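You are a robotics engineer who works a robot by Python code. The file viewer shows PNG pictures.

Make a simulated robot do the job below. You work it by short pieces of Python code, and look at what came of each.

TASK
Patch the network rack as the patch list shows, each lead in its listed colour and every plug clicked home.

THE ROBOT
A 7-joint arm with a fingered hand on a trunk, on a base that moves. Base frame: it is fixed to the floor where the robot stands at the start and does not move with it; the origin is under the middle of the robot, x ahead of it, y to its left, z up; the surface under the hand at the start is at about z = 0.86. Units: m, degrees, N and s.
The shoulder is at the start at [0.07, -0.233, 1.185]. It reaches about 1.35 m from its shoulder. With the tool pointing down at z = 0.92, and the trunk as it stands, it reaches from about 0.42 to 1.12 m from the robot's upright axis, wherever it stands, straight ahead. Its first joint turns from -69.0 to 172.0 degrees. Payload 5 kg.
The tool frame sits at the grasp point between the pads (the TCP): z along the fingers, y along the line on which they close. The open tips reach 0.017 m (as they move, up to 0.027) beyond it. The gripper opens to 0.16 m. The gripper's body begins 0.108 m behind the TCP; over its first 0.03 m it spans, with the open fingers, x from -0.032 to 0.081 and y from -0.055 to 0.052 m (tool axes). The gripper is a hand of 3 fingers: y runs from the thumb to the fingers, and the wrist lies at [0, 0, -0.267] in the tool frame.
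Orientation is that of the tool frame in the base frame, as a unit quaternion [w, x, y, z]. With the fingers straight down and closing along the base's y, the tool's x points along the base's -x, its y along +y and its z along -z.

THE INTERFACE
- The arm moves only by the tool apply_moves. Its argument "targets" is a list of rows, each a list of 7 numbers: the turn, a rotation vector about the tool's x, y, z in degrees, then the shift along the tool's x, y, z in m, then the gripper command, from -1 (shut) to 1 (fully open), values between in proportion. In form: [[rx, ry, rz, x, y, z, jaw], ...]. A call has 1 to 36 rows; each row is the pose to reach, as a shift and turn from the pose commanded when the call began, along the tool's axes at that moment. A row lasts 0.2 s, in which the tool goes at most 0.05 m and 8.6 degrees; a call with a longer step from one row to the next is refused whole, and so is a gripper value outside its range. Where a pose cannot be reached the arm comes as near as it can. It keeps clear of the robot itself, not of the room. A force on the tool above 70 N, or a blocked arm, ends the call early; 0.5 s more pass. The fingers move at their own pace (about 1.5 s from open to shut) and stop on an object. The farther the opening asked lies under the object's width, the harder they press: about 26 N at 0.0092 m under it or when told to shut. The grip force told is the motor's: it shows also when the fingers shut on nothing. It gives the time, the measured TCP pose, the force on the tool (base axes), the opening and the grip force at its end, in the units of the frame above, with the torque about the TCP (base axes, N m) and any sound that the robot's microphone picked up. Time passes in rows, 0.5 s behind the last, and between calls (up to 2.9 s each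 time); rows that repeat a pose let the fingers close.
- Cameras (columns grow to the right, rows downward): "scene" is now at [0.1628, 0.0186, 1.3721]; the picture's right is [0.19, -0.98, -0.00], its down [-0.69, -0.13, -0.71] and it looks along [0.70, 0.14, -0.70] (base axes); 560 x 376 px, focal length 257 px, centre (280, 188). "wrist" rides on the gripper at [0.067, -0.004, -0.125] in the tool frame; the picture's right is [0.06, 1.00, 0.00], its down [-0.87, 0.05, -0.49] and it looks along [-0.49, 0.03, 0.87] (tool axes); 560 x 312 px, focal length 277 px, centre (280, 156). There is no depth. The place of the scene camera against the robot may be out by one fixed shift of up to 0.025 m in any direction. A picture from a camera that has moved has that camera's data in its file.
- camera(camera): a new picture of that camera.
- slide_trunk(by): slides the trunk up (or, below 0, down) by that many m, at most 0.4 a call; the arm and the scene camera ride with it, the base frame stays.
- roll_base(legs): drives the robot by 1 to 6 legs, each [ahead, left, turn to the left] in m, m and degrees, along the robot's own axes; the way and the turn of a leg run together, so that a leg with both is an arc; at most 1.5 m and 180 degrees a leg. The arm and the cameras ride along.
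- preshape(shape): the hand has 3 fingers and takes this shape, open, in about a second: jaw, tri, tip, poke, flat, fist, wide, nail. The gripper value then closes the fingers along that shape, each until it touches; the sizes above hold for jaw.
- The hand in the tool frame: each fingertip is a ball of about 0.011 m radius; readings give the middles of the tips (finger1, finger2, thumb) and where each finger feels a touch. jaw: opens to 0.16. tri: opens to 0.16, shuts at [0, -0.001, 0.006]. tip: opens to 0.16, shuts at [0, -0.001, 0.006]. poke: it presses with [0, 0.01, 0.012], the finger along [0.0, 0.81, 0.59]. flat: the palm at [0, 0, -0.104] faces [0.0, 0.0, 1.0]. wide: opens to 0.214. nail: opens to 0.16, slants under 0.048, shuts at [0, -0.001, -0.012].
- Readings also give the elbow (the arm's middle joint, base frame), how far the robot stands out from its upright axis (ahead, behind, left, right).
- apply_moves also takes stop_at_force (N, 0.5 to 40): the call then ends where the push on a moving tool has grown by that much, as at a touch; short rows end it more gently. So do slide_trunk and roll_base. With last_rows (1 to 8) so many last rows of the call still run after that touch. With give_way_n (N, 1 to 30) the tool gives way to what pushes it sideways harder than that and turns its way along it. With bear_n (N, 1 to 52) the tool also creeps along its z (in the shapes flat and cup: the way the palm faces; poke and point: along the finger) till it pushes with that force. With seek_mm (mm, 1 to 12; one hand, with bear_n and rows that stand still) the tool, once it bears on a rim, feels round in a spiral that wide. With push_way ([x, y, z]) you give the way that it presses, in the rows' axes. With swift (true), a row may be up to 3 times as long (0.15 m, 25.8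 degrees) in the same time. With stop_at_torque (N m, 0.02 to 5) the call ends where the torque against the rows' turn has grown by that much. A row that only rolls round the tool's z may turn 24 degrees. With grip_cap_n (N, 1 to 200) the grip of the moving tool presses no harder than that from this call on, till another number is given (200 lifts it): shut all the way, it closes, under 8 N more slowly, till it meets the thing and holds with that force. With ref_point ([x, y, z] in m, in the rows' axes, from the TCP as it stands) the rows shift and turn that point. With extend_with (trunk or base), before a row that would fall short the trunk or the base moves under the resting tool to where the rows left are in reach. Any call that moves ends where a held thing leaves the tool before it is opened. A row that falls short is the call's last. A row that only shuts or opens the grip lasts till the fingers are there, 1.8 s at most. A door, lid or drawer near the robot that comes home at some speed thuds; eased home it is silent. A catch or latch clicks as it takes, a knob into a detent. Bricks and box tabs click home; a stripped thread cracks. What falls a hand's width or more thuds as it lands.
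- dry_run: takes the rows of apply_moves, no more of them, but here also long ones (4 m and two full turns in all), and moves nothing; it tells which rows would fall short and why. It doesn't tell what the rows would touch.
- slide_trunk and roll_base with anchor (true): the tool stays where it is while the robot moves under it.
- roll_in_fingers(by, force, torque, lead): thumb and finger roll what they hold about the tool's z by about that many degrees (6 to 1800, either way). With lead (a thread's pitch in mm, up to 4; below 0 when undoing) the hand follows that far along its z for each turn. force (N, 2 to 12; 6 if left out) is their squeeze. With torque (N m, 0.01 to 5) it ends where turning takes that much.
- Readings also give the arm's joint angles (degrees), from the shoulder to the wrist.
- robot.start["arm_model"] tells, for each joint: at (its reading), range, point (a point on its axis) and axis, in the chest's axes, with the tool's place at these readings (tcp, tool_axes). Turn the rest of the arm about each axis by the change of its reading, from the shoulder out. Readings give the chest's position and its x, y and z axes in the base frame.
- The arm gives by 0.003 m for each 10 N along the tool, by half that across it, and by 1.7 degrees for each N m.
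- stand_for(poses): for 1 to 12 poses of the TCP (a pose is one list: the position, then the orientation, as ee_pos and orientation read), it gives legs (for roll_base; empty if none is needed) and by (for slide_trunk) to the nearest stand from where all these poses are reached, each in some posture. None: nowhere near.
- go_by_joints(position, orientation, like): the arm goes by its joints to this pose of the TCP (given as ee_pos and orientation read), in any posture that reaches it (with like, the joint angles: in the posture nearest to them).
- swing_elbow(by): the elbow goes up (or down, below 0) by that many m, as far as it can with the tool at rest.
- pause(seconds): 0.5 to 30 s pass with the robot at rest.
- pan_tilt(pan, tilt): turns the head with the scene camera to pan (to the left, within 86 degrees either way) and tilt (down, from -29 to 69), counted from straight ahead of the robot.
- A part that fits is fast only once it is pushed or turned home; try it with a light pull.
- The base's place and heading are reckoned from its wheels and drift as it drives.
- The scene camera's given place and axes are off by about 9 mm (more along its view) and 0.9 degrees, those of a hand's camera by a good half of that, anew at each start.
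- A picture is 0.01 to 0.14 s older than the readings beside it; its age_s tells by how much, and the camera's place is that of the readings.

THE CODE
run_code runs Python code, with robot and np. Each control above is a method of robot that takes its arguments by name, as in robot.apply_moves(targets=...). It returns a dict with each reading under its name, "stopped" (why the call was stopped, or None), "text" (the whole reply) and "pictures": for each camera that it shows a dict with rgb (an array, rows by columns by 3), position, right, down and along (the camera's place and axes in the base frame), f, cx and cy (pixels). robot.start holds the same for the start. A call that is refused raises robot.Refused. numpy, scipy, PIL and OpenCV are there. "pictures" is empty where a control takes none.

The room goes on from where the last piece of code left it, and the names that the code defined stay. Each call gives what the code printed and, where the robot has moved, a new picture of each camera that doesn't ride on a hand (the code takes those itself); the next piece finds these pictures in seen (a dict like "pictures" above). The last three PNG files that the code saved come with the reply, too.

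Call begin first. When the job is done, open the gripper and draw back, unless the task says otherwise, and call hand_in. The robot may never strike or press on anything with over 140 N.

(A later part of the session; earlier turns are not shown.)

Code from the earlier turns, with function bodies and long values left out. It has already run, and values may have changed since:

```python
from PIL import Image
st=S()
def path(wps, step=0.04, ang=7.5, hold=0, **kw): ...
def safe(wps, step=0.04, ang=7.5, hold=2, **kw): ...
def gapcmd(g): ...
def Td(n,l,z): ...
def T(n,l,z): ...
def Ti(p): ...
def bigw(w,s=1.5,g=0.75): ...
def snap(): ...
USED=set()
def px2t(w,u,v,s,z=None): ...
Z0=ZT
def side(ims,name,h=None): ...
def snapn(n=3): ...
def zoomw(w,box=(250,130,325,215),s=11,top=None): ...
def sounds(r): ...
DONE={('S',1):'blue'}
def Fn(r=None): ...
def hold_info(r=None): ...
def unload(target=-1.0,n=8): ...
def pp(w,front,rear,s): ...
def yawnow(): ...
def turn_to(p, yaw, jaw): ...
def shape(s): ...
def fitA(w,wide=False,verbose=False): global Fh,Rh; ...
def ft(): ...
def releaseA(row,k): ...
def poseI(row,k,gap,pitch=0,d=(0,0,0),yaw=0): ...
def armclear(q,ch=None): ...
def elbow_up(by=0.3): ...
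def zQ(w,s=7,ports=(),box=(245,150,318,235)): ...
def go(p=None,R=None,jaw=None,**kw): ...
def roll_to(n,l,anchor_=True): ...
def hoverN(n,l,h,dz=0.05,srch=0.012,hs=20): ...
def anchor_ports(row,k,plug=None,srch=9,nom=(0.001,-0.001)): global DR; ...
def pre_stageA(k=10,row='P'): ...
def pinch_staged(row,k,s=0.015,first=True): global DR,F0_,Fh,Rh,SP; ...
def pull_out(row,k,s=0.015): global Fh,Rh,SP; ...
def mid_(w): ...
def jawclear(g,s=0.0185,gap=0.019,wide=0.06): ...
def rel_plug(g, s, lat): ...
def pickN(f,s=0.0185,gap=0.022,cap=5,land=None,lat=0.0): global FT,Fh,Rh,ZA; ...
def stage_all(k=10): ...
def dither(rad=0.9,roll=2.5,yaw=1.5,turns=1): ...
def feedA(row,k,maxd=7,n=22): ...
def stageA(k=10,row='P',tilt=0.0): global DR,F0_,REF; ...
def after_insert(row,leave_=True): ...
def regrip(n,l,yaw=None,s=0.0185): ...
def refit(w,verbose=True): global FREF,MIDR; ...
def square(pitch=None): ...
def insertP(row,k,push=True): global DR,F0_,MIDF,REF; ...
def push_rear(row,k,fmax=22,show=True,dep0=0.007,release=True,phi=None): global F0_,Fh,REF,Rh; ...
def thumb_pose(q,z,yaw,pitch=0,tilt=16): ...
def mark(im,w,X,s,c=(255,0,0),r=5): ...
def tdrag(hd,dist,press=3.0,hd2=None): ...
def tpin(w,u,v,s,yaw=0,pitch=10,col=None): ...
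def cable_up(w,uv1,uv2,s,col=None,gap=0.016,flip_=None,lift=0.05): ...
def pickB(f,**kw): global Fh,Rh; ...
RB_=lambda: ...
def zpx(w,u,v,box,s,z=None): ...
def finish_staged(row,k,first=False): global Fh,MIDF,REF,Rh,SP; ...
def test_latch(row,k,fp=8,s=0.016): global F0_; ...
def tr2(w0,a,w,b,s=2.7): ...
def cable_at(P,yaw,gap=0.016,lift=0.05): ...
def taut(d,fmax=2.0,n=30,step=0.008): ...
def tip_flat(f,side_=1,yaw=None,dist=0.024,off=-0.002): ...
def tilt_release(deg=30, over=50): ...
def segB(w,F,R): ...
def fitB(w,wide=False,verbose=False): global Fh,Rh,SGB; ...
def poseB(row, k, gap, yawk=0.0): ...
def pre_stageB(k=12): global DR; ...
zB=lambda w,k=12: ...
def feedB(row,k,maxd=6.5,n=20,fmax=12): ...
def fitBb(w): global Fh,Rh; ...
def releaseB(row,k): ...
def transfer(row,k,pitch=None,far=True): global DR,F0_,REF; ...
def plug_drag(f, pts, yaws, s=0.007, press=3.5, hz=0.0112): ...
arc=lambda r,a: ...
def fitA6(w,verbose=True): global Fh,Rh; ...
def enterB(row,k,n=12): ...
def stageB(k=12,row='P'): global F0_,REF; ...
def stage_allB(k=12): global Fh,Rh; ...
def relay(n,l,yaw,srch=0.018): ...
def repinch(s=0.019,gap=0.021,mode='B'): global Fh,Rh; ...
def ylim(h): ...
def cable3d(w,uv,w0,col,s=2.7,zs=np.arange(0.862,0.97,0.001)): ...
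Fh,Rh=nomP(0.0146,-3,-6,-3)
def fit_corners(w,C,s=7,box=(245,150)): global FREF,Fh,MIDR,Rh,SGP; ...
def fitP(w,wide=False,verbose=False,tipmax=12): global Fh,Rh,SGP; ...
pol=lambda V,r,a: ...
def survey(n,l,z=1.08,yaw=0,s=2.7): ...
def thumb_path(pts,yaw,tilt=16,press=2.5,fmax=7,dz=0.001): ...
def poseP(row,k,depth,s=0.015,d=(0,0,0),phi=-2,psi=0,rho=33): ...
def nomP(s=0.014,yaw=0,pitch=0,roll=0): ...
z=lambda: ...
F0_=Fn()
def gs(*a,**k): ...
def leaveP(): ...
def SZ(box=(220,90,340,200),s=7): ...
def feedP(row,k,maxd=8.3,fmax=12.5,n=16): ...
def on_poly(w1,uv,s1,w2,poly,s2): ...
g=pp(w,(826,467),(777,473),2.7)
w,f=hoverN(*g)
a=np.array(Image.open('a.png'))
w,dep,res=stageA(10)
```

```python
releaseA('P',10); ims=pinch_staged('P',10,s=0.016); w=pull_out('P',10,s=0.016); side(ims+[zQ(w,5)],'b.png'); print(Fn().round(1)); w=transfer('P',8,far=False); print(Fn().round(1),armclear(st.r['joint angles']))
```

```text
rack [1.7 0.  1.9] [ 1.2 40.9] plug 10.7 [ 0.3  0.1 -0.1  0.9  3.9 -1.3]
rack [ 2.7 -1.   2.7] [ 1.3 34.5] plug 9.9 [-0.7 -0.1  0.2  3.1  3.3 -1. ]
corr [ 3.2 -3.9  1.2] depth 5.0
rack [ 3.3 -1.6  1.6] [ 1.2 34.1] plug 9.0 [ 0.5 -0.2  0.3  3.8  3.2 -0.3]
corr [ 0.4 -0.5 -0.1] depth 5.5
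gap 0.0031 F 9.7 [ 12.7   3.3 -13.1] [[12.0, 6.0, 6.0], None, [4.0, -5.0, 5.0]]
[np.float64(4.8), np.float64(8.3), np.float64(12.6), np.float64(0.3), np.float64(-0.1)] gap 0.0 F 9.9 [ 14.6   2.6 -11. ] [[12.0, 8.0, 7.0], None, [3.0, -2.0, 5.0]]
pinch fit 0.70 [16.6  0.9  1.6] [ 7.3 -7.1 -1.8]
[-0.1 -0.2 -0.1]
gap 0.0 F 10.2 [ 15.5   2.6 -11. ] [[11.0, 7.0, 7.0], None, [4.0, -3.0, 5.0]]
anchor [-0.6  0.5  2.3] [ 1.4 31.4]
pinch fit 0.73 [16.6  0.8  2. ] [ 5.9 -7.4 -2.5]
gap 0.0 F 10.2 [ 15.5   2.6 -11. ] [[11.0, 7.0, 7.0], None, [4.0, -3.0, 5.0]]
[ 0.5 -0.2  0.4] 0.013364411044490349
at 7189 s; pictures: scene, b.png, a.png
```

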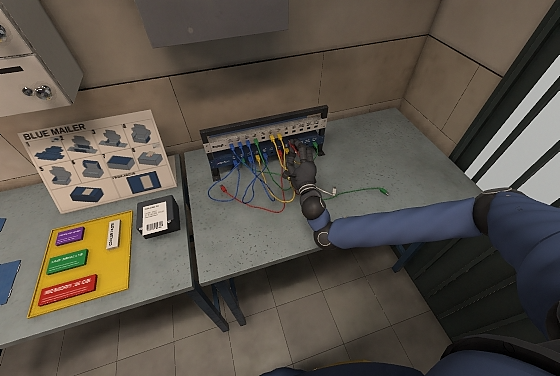

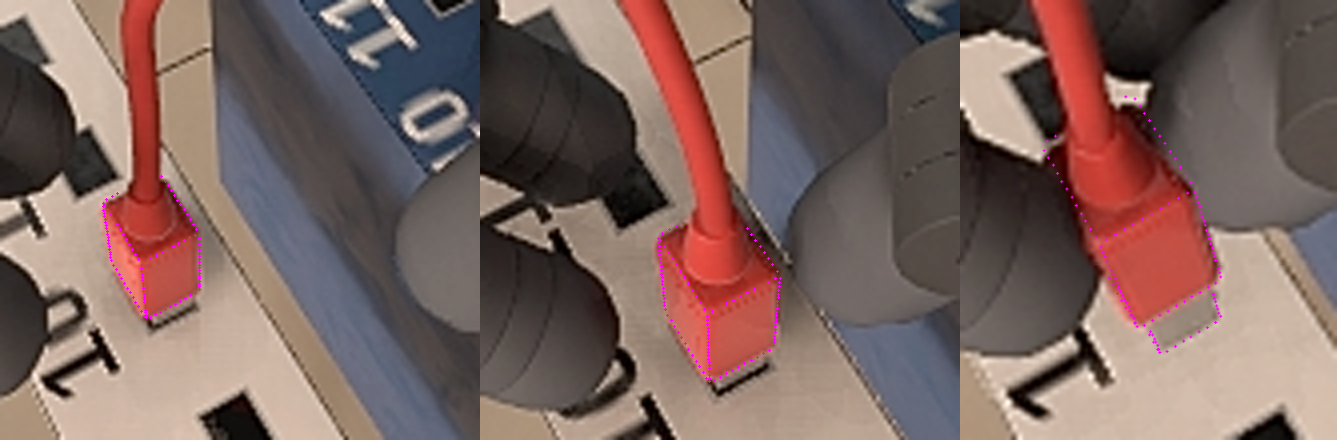

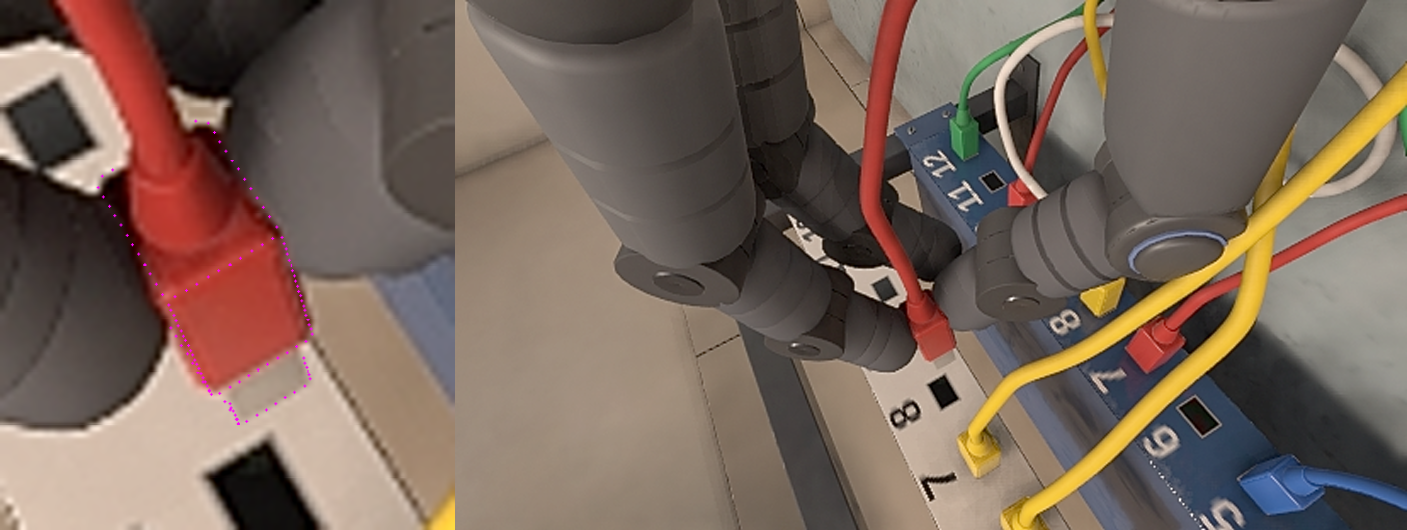

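```python
path([(st.p+Td(-0.02,0,0.02),st.R,-1)],step=0.01,hold=1); roll_to(-0.30,0.267); elbow_up(0.25)
p,R=poseI('P',8,0.04,-2); gs(p,R,step=0.012,hold=3); w=anchor_ports('P',8,(Fh,Rh)); fitP(w,False,True); ok=insertP('P',8,push=False)
```

```text
base [-0.3    0.269  0.   ] -1.67 None [ 0.687 -0.049  1.025] elbow [ 0.06 -0.3   1.15]
elbow [ 0.24 -0.23  1.36] [78.1, 29.2, -146.3, 81.7, 78.8, -61.0, 106.5] arm clear 0.051
anchor [-2.3 -1.5  1.9] [ 1.4 28.9]
pinch fit 0.74 [16.6  0.8  1.8] [ 4.6 -8.7 -2.9]
pinch fit 0.75 [16.5  0.8  1.8] [ 4.4 -8.7 -2.9]
squared from [-1.5 -3.6 -0.3]
approach 38.4(9.6,4.0) 12.0(2.4,1.4) 9.0(1.2,0.4) [-0.  -0.9  0.2]
pinch fit 0.75 [16.6  1.2  2. ] [ 4.3 -8.4 -3.4]
approach 9.5(0.7,0.2) 4.1(-0.2,-0.2) [-0.2 -0.7 -0.2]
enter -2.8(0.5,-0.3)F[0.1, 0.2, -0.3] -2.2(0.1,-0.3)F[-0.5, 0.3, -0.1] -0.7(-0.4,0.4)F[0.1, 0.4, -0.2] 0.5(-0.9,0.5)F[0.2, 0.2, -0.4] 1.6(-0.1,0.1)F[-0.6, 0.3, 0.1] 2.2(-0.3,0.2)F[-1.9, 0.9, 0.4]
1.4(1.0,-0.4)F[-2.7, 0.4, 0.2] 1.8(1.1,-0.5)F[-3.5, 0.4, 0.8] 2.2(1.0,-0.9)F[-3.9, 0.8, 0.5] 3.9(1.2,-0.6)F[-3.6, 0.9, 0.6] 6.9(0.5,-1.2)F[-5.2, 0.0, -0.5] 7.9(0.1,-1.2)F[-6.8, -0.5, -0.0] 8.0(0.0,-0.8)F[-8.4, -0.1, 0.2] 8.0(0.5,-0.4)F[-10.8, 0.5, 1.0] 9.0(0.5,-0.4)F[-12.8, -0.1, 1.9] deep
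gap 0.0 F 21.5 [15.5  1.2 -8.6] [[11.0, 10.0, 8.0], None, [1.0, -3.0, 4.0]]
at 7216 s; pictures: scene, a.png
```

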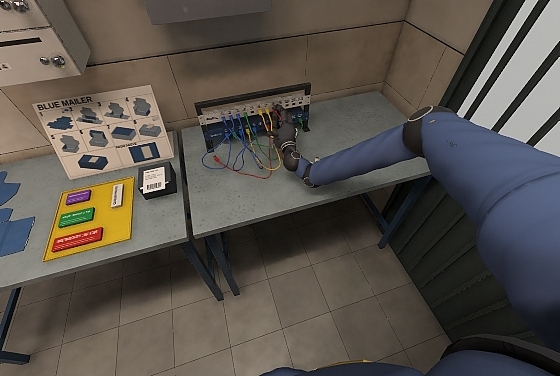

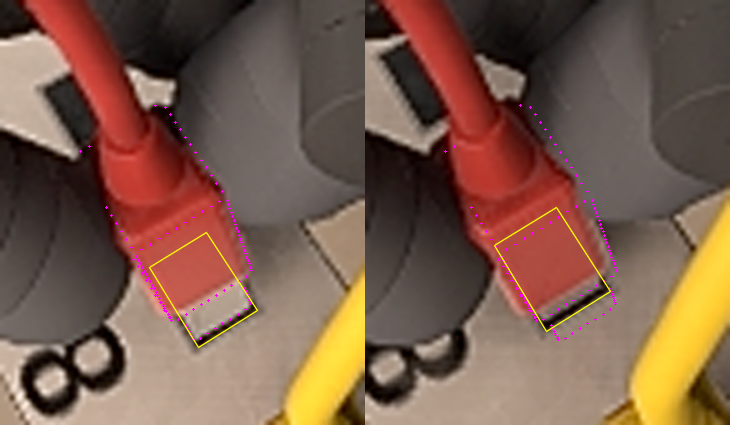

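```python
ims=[z()]
for i in range(4):
    f=Fn()-F0_; sd=np.clip(np.where(abs(f[1:])>1.5,f[1:],0)*0.2,-0.6,0.6); r=go(st.p+Td(1.2,*sd)/1000,hold=2); f=Fn()-F0_; ims.append(z()); print(f.round(1),sounds(r))
    if sounds(r) or f[0]<-17: break
side(ims,'a.png')
```

```text
[-11.5   0.4   2. ] []
[-10.9   0.3  -0. ] ['heard: snap']
at 7218 s; pictures: scene, a.png
```

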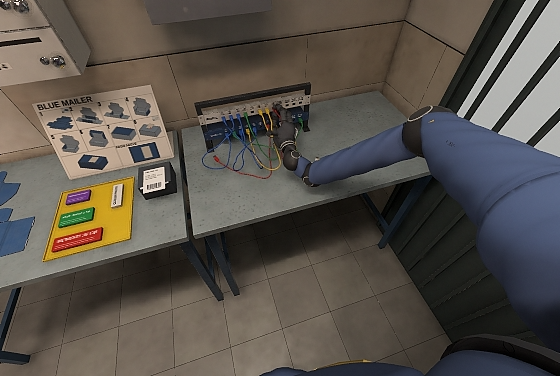

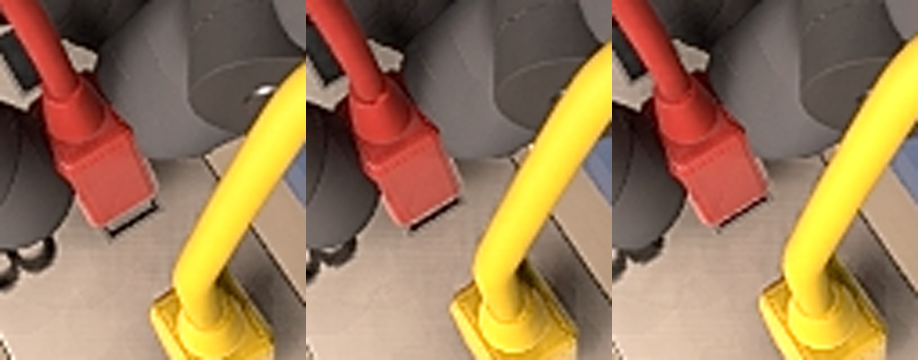

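```python
ims=[z()]
for i in range(7):
    f=Fn()-F0_; sd=np.clip(np.where(abs(f[1:])>1.5,f[1:],0)*0.2,-0.6,0.6); r=go(st.p+Td(1.2,*sd)/1000,hold=2); f=Fn()-F0_; ims.append(z()); print(f.round(1),sounds(r))
    if f[0]<-19.5: break
unload(); go(jaw=gapcmd(0.014),hold=4); ims.append(z()); side(ims[-5:],'a.png')
```

```text
[-11.9   1.    0.3] []
[-15.    1.7  -0.2] []
[-17.    1.9  -0.4] []
[-18.1   1.2  -0.2] []
[-20.1   1.9   1.1] []
at 7225 s; pictures: scene, a.png
```

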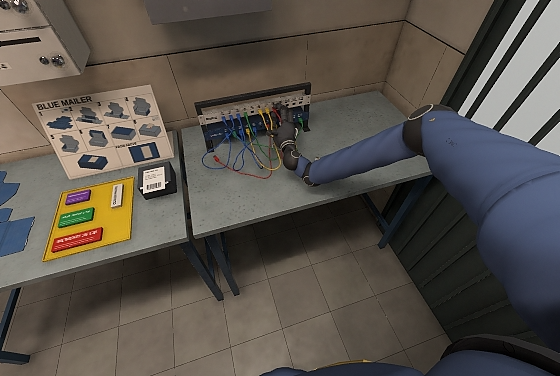

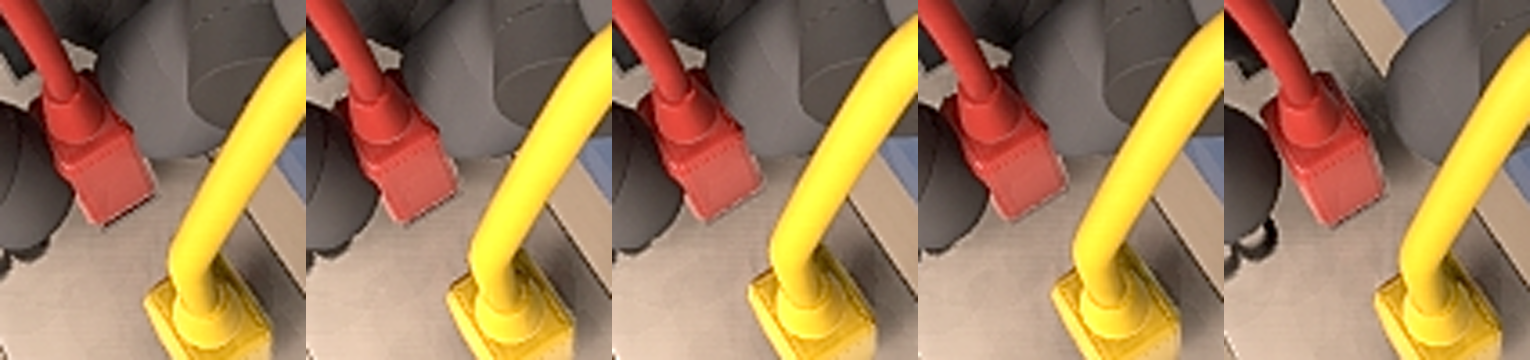

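```python
USED.add(('P',8)); DONE[('P',8)]='red'; after_insert('P'); w=survey(0.52,0.12,1.08,0)
```

```text
base [-0.116  0.269  0.   ] -1.67 None [ 0.529 -0.019  1.14 ] elbow [ 0.32 -0.36  1.65]
elbow [ 0.42 -0.25  1.62]
at 7263 s; pictures: scene, a.png
```

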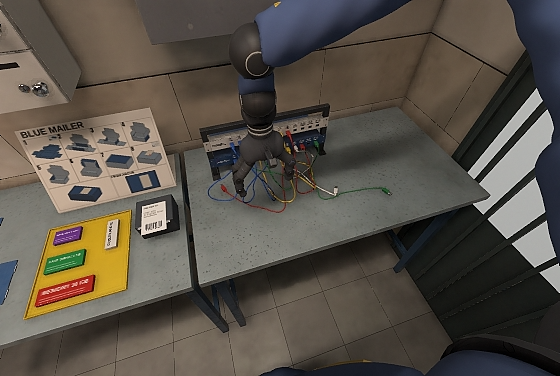

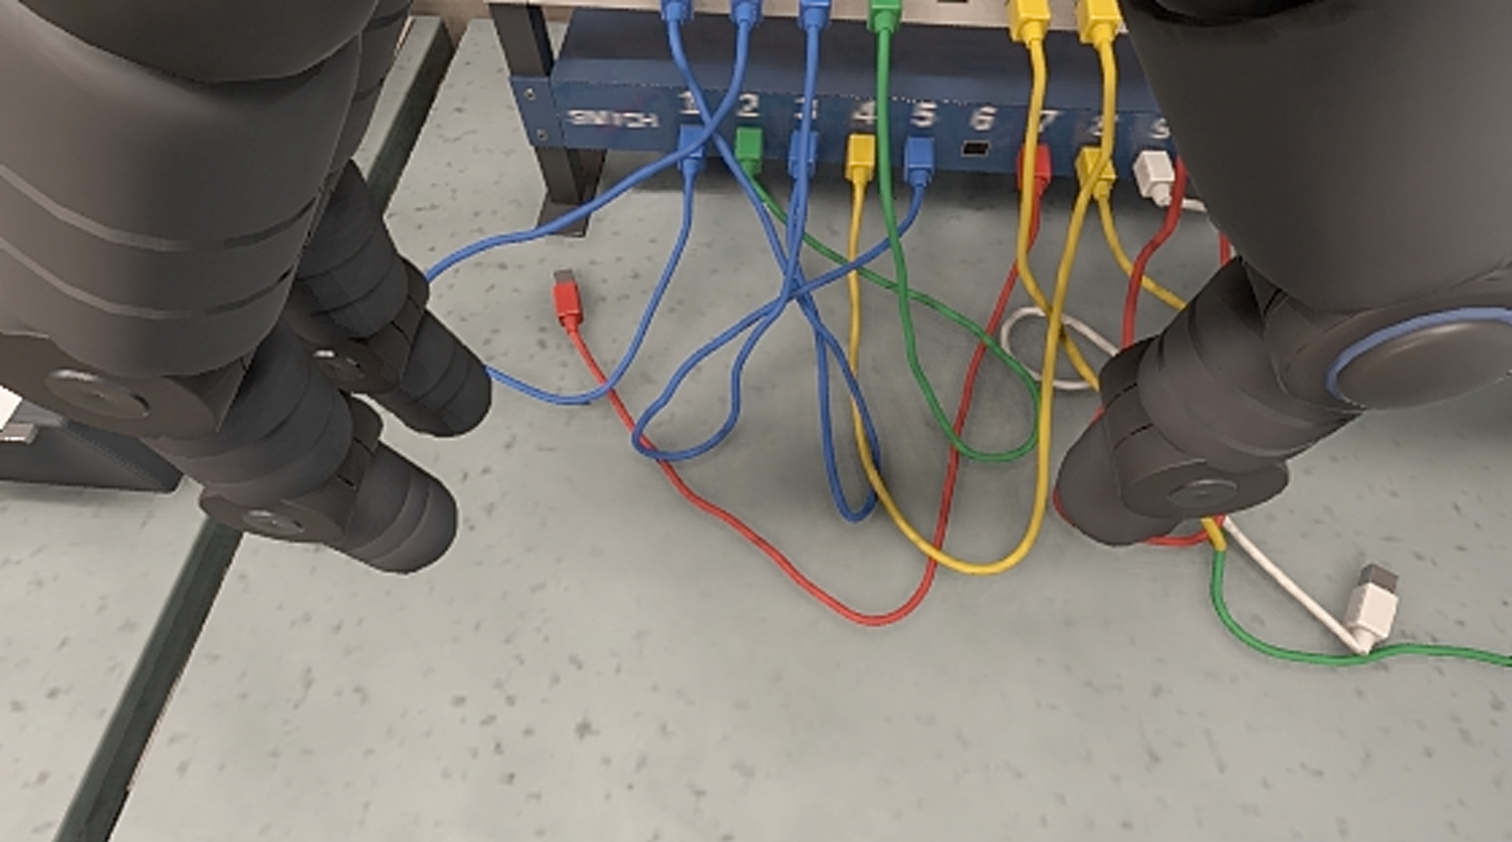

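```python
P1=px2t(w,790,568,2.7,Z0+0.003); P2=px2t(w,725,515,2.7,Z0+0.003); hd=np.degrees(np.arctan2(*(P2-P1)[[1,0]])); print(P1,P2,hd)
w=cable_at((P1*0.45+P2*0.55)[:2],hd,gap=0.02,lift=0.012); a=np.array(Image.open('a.png'))
for n_,l_,y_ in((0.48,0.125,25),(0.445,0.07,40),(0.435,0.0,65)): safe(turn_to(T(n_,l_,0.871),y_,-1),step=0.01,stop_at_force=3,hold=0); print(Fn().round(1))
side([a[:,:780],bigw(snap(),1.4)],'a.png')
```

```text
[0.5688 0.1084 0.863 ] [0.5943 0.1416 0.863 ] 52.46176824898373
z 0.859
gap 0.0203 F 0.0 [ 20.8  19.6 -21.4] []
gap 0.0 F 3.9 [  4.9   5.6 -10.4] [None, [-15.0, 5.0, -1.0], [-0.0, -10.0, -1.0]]
gap 0.0 F 3.8 [  4.9   5.6 -10.4] []
Traceback (most recent call last):
  File "code555", line 3, in <module>
    for n_,l_,y_ in((0.48,0.125,25),(0.445,0.07,40),(0.435,0.0,65)): safe(turn_to(T(n_,l_,0.871),y_,-1),step=0.01,stop_at_force=3,hold=0); print(Fn().round(1))
                                                                     ~~~~^^^^^^^^^^^^^^^^^^^^^^^^^^^^^^^^^^^^^^^^^^^^^^^^^^^^^^^^^^^^^^^^
  File "code11", line 11, in safe
    if r['stopped']: raise RuntimeError('STOPPED '+r['stopped'])
                     ^^^^^^^^^^^^^^^^^^^^^^^^^^^^^^^^^^^^^^^^^^^
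RuntimeError: STOPPED stopped in row 3: the force on the tool changed by as much as was asked; the commanded pose now lies on the row's line, as far along as the tool got
at 7285 s; pictures: scene, a.png
```

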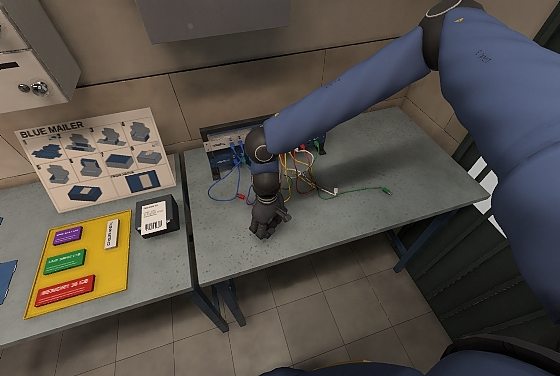

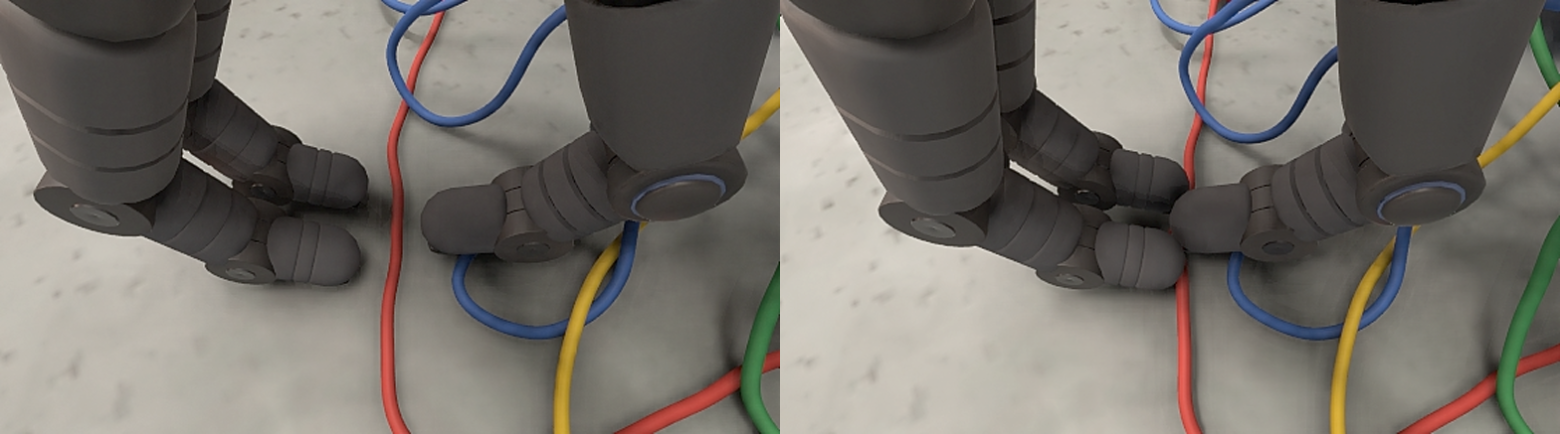

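```python
print(Fn().round(1),Ti(st.p),yawnow()); hold_info(); side([bigw(snapn(2),1.7),SZ((190,130,320,250),4.4)],'a.png')
```

```text
[ 2.1 -1.1  0.8] [0.4864 0.1251 0.8705] 26.51410060239739
gap 0.0 F 4.4 [  4.    5.6 -10.7] []
at 7285 s; pictures: a.png
```

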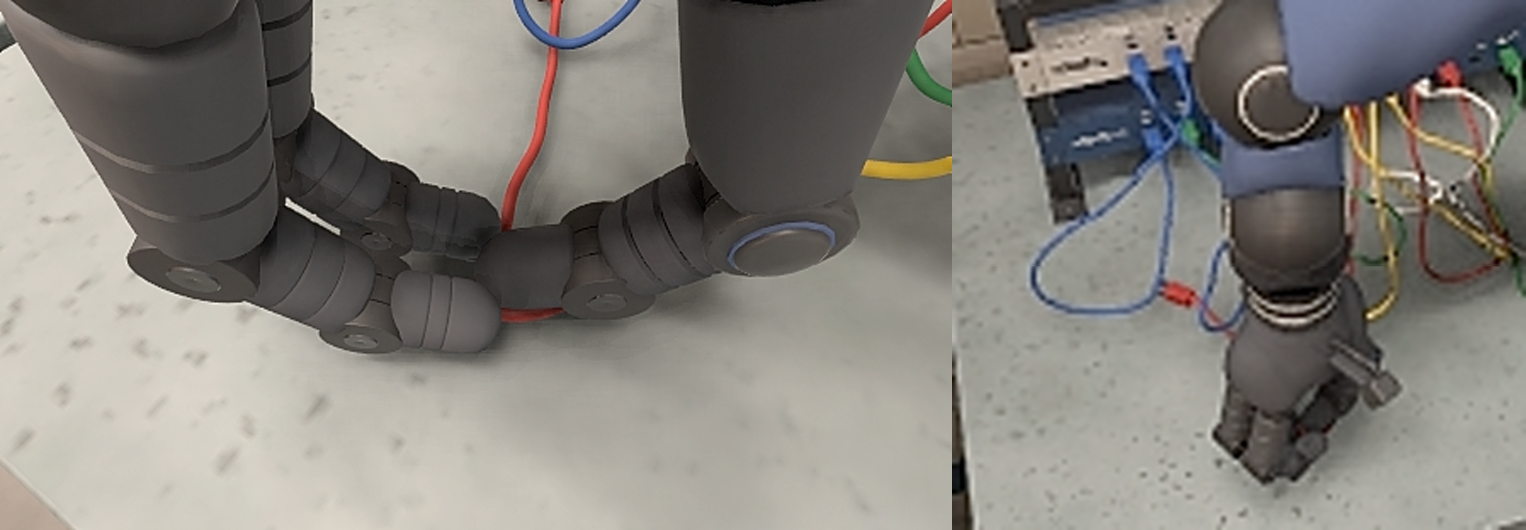

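```python
for n_,l_,y_ in((0.49,0.08,35),(0.475,0.02,50),(0.47,-0.03,60)): safe(turn_to(T(n_,l_,0.871),y_,-1),step=0.01,stop_at_force=4,hold=0); print(Fn().round(1))
side([bigw(snapn(2),1.7),SZ((200,130,350,260),4.0)],'a.png')
```

```text
[ 0.3 -0.1  0.2]
[0.2 0.  0.5]
[-0.1  0.5  0.1]
at 7292 s; pictures: scene, a.png
```

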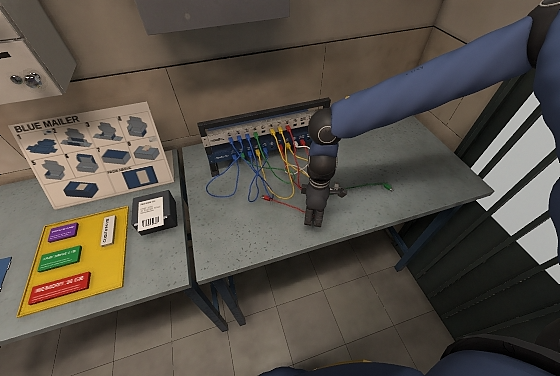

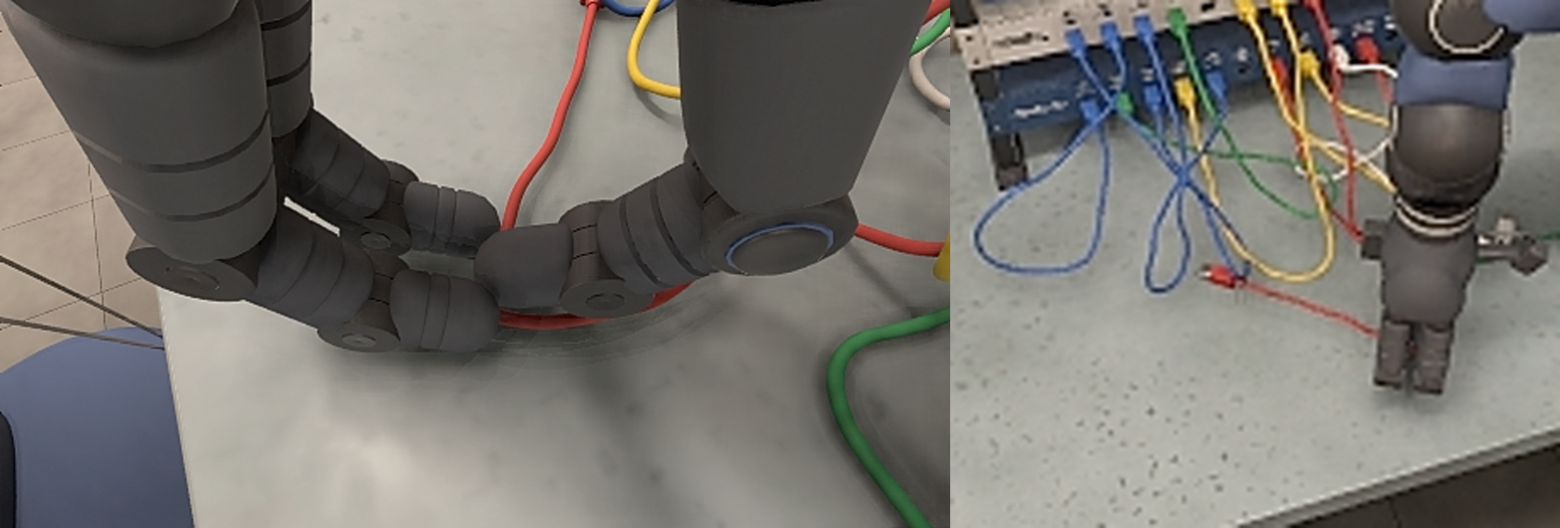

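```python
safe(turn_to(T(0.465,-0.065,0.871),75,-1),step=0.01,stop_at_force=4,hold=1); gs(st.p-[0,0,0.005],hold=1); go(jaw=gapcmd(0.05),hold=5); gs(st.p+[0,0,0.03],hold=2); gs(st.p+[0,0,0.06],hold=0); w=survey(0.48,0.04,1.02,0)
```

```text
elbow [ 0.37 -0.34  1.52]
at 7308 s; pictures: scene, a.png
```

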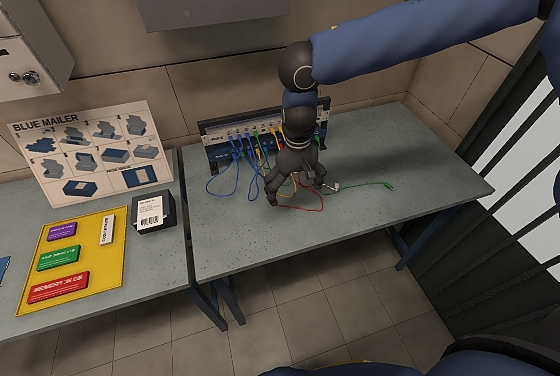

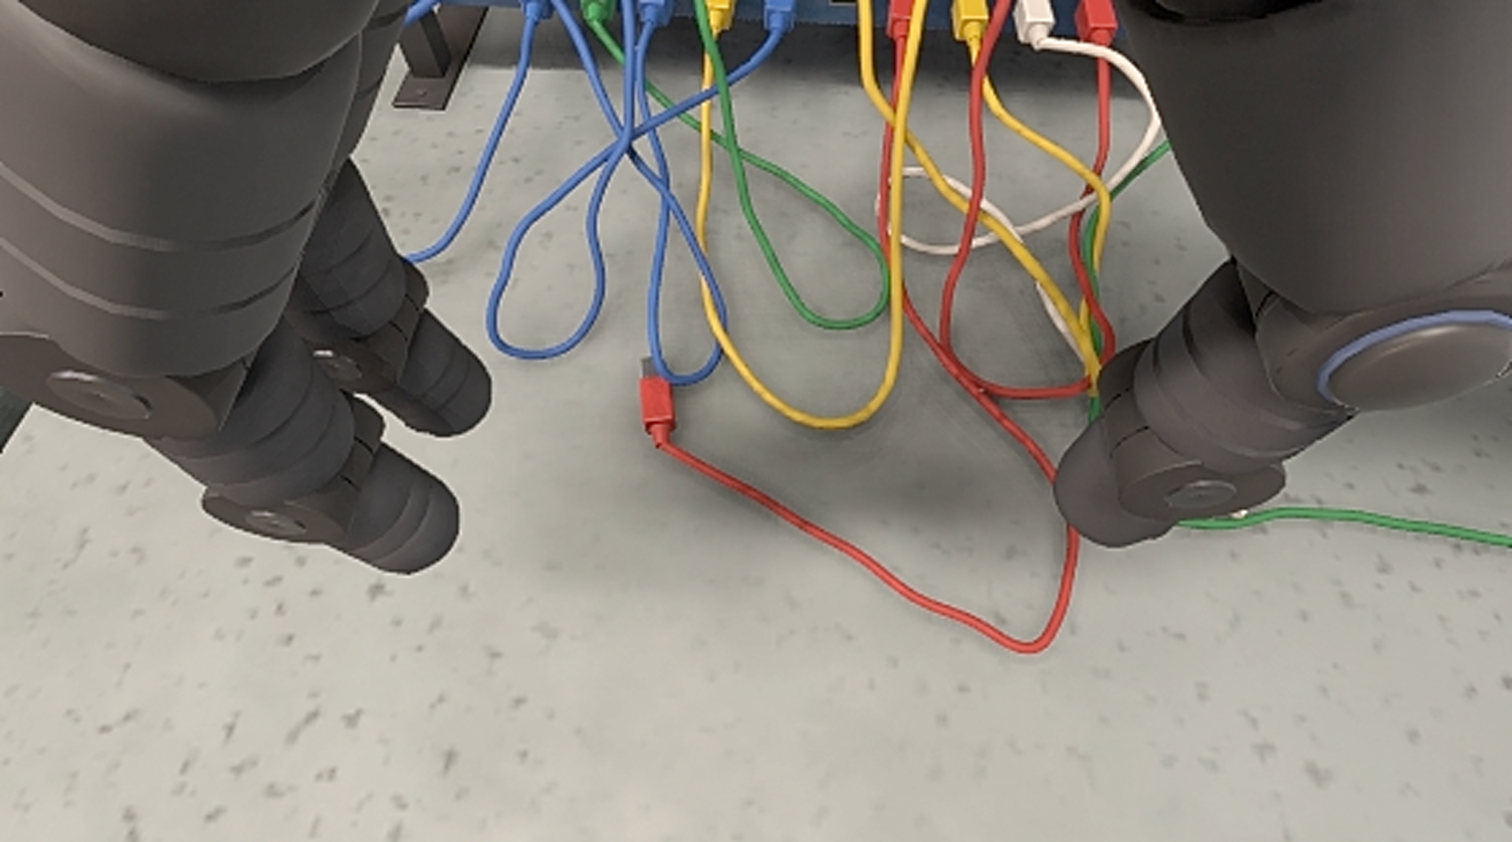

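```python
w=tpin(w,722,476,2.7,yaw=0,pitch=10); w=tdrag(225,0.075,hd2=190); shape('nail'); w=survey(0.47,0.04,1.0,0)
```

```text
corr [ 1. -1.  0.] 0.93
thumb z over table 16.9 [-1.3  0.2  5.5]
None [ 1.8 -0.1  2.7] [0.482  0.0714 0.895 ]
elbow [ 0.36 -0.35  1.5 ]
at 7325 s; pictures: scene, a.png
```

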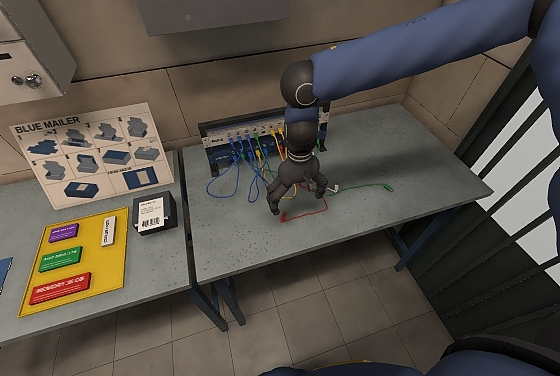

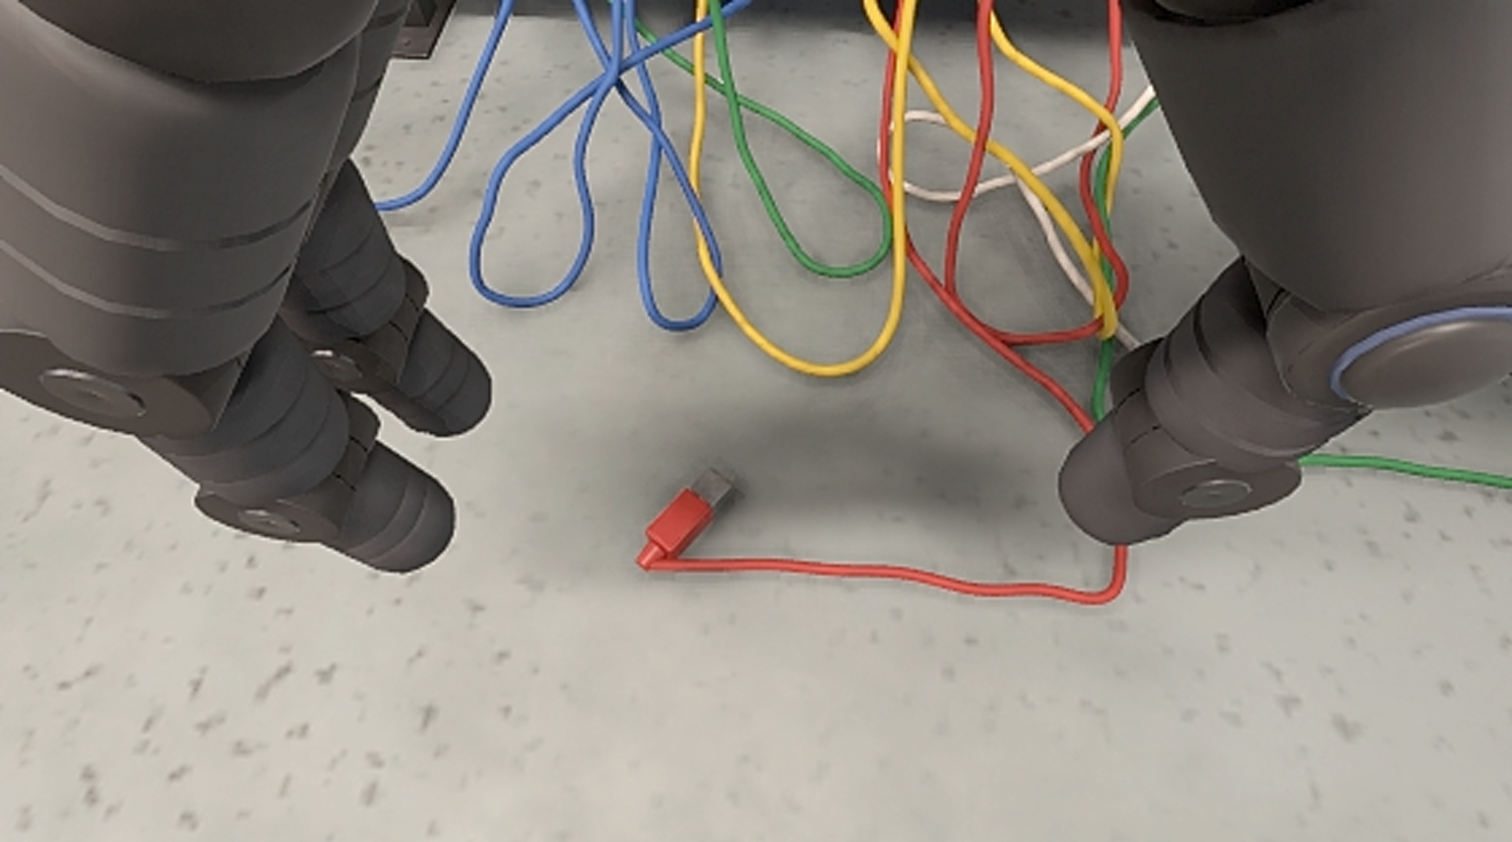

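```python
V=px2t(w,645,562,2.7)[:2]; g=pp(w,(697,498),(660,538),2.7); print(V,g)
pts=[pol(V,0.052,g[2]-26)]+[pol(V,0.040,a) for a in np.arange(g[2]-22,24,11)]
w=thumb_path(pts,5,dz=0.002,fmax=8); shape('nail'); w=survey(0.49,0.09,0.98,40)
```

```text
[0.4881 0.0826] (np.float64(0.5143), np.float64(0.066), np.float64(-36.1))
clear (0.1988932305284108, 'panel')
thumb down, 4.0 mm over the table [ 1.  -0.3  2.5]
end [ 0.3 -0.7  0.7]
elbow [ 0.41 -0.29  1.5 ]
at 7347 s; pictures: scene, a.png
```

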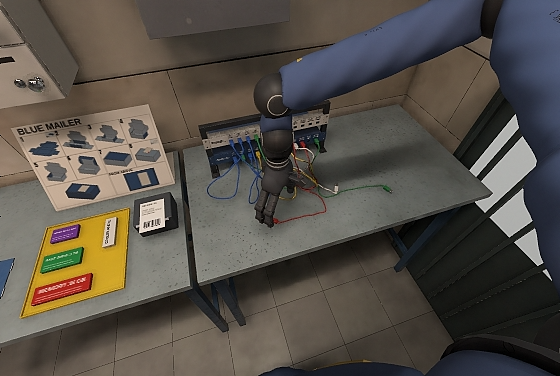

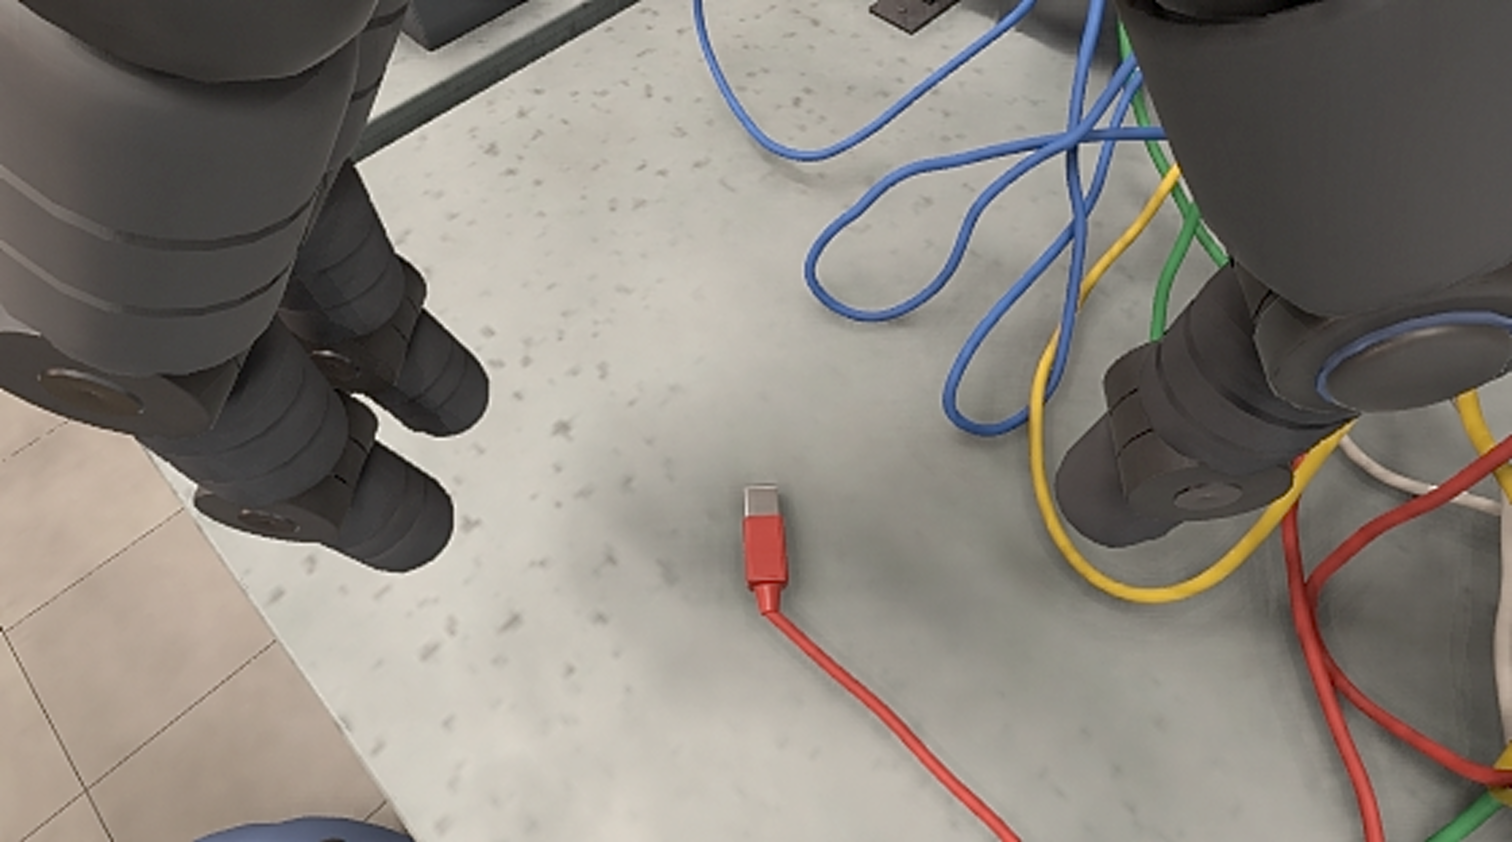

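```python
g=pp(w,(763,515),(767,578),2.7); print(g)
w,f=hoverN(*g); print(f); w=pickN((*f[:4],0),s=0.0195); a=np.array(Image.open('a.png')); go(jaw=-1,hold=2,grip_cap_n=10)
safe(turn_to(T(0.49,0.0,0.98),20,-1),step=0.02,stop_at_force=3,hold=0); safe(turn_to(T(0.56,-0.11,1.03),0,-1),step=0.02,stop_at_force=3,hold=0); gs(T(0.66,-0.115,1.02),step=0.02,hold=2,f=3); hold_info(); w=snapn(2); fitA6(w); print(Fn().round(1)); side([a,bigw(w,1.3)],'a.png'); side([SZ((220,100,380,230),7)],'b.png')
```

```text
(np.float64(0.5154), np.float64(0.1126), np.float64(45.9))
flat (0.5137, 0.1108, 46.7, 982.3, 0) side (0.5124, 0.1104, 48.2, 880.6, 90)
(0.5137, 0.1108, 46.7, 982.3, 0)
corr [0.3 1.1 0. ] (0.5148, 0.111, 45.7, 1150.5, 0)
down z 0.8593 [-0.2  0.5  2.8] gap 0.022 F 0.0 [ 22.4  22.1 -23.5] [None, [-15.0, 17.0, -1.0], [0.0, -23.0, -1.0]]
gap 0.0077 F 4.8 [ 13.3  13.7 -17.1] [[12.0, 5.0, -9.0], [-14.0, 7.0, -9.0], [-2.0, -6.0, -14.0]]
gap 0.0074 F 4.0 [ 13.3  13.6 -17.1] [[12.0, 5.0, -8.0], [-14.0, 4.0, -12.0], [-2.0, -7.0, -13.0]]
top fit 7.26 [-18.8  -3.1  -6.7] [-10.9   0.2  -1. ]
gap 0.0072 F 7.4 [ 13.3  13.5 -17.1] [[12.0, 5.0, -9.0], [-13.0, 4.0, -11.0], [-2.0, -7.0, -11.0]]
top fit6 9.26 [-18.9  -2.9  -7.1] [-12.1   1.1  -5.5]
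[0.5 0.2 0.3]
at 7380 s; pictures: scene, a.png, b.png
```

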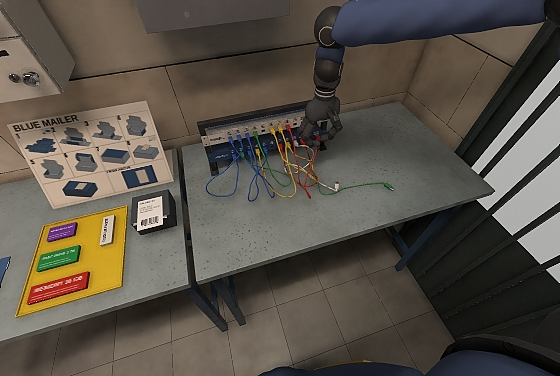

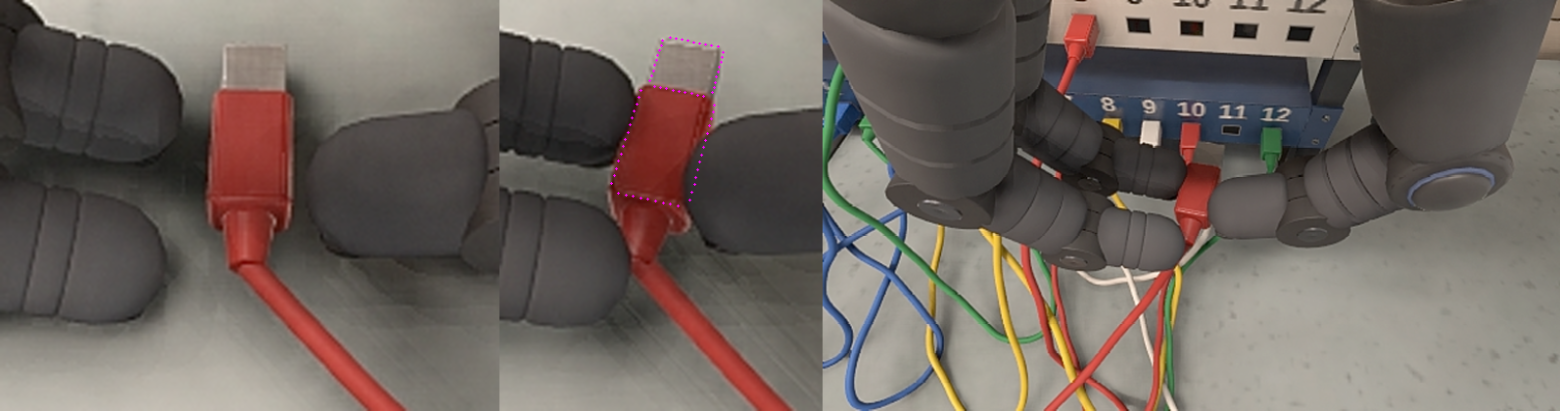

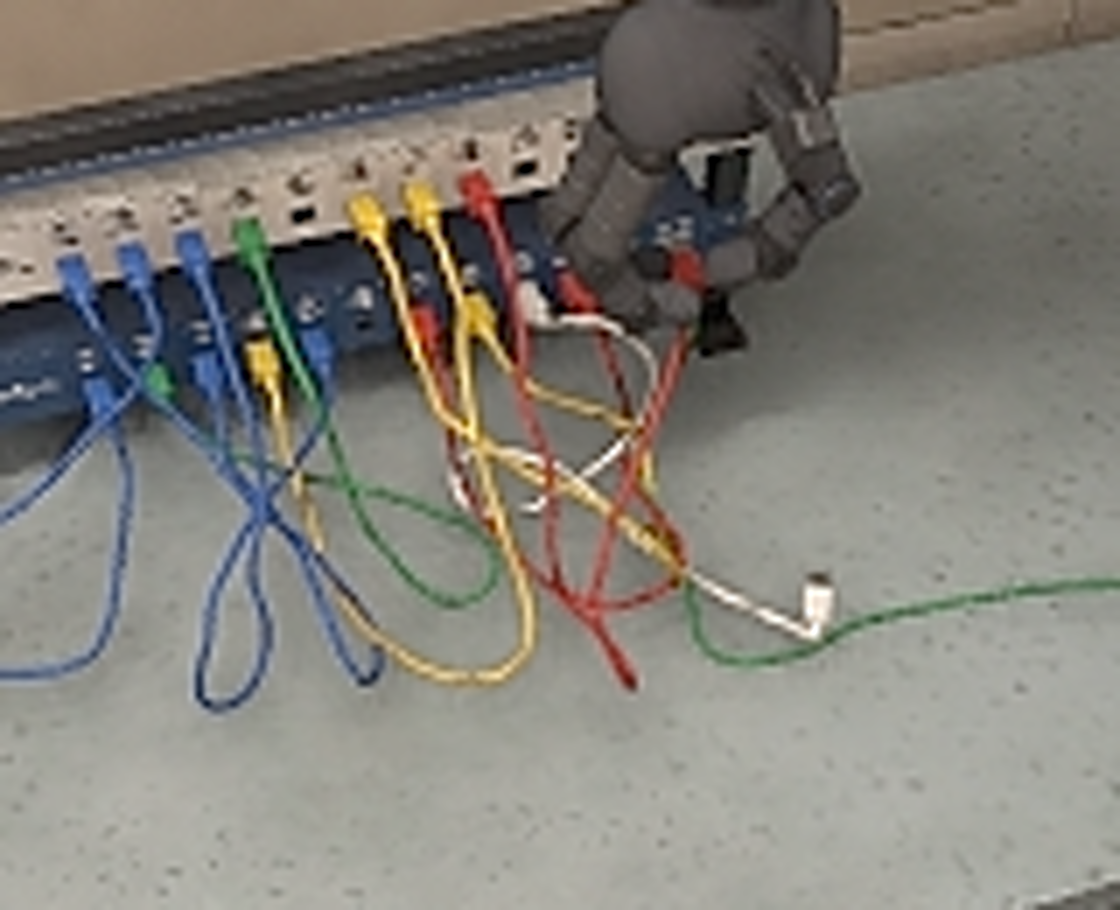

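```python
fitA(w,True,True); w=pre_stageA(11); w,dep,res=stageA(11); print(dep,res); side([zoomw(w,(230,80,350,200),5,200),bigw(w,1.5)],'a.png')
```

```text
top fit 9.00 [-19.1  -2.5  -6.8] [-11.5   1.2  -1.5]
anchor [ 4.6 -2.3 -0.4] [ 1. 86.]
top fit 8.22 [-19.2  -2.6  -6.7] [-11.4   1.1  -1.8]
approach [12.0, 0.2, 2.2] [2.5, 0.3, -0.3] [-0.4  1.6 -0.8]
-0.5(0.0,0.5)F[0.2, -0.3, -0.2] 0.4(-0.2,0.2)F[0.1, -0.5, 0.0] 2.0(0.0,0.3)F[-0.8, -0.1, -0.0] 2.5(0.5,0.4)F[-2.0, -0.4, 0.6] 3.4(0.1,0.0)F[-4.0, -1.1, 0.4] 5.7(0.2,-0.6)F[-4.7, -0.6, 0.6] 5.6(0.2,-0.5)F[-0.9, -0.3, 0.0] 6.1(0.1,0.1)F[-4.7, -0.6, 0.8] 6.0(-0.3,-0.1)F[-6.8, -1.6, 1.0] 6.6(-0.5,0.3)F[-9.3, -1.3, 1.0] 7.2(-0.3,0.2)F[-10.3, -0.6, 1.7] deep
gap 0.006 F 10.0 [ 11.8  12.8 -16.4] [[13.0, 5.0, -8.0], [-14.0, 6.0, -12.0], [-2.0, -7.0, -12.0]]
7.23085227133839 deep
at 7395 s; pictures: scene, a.png
```

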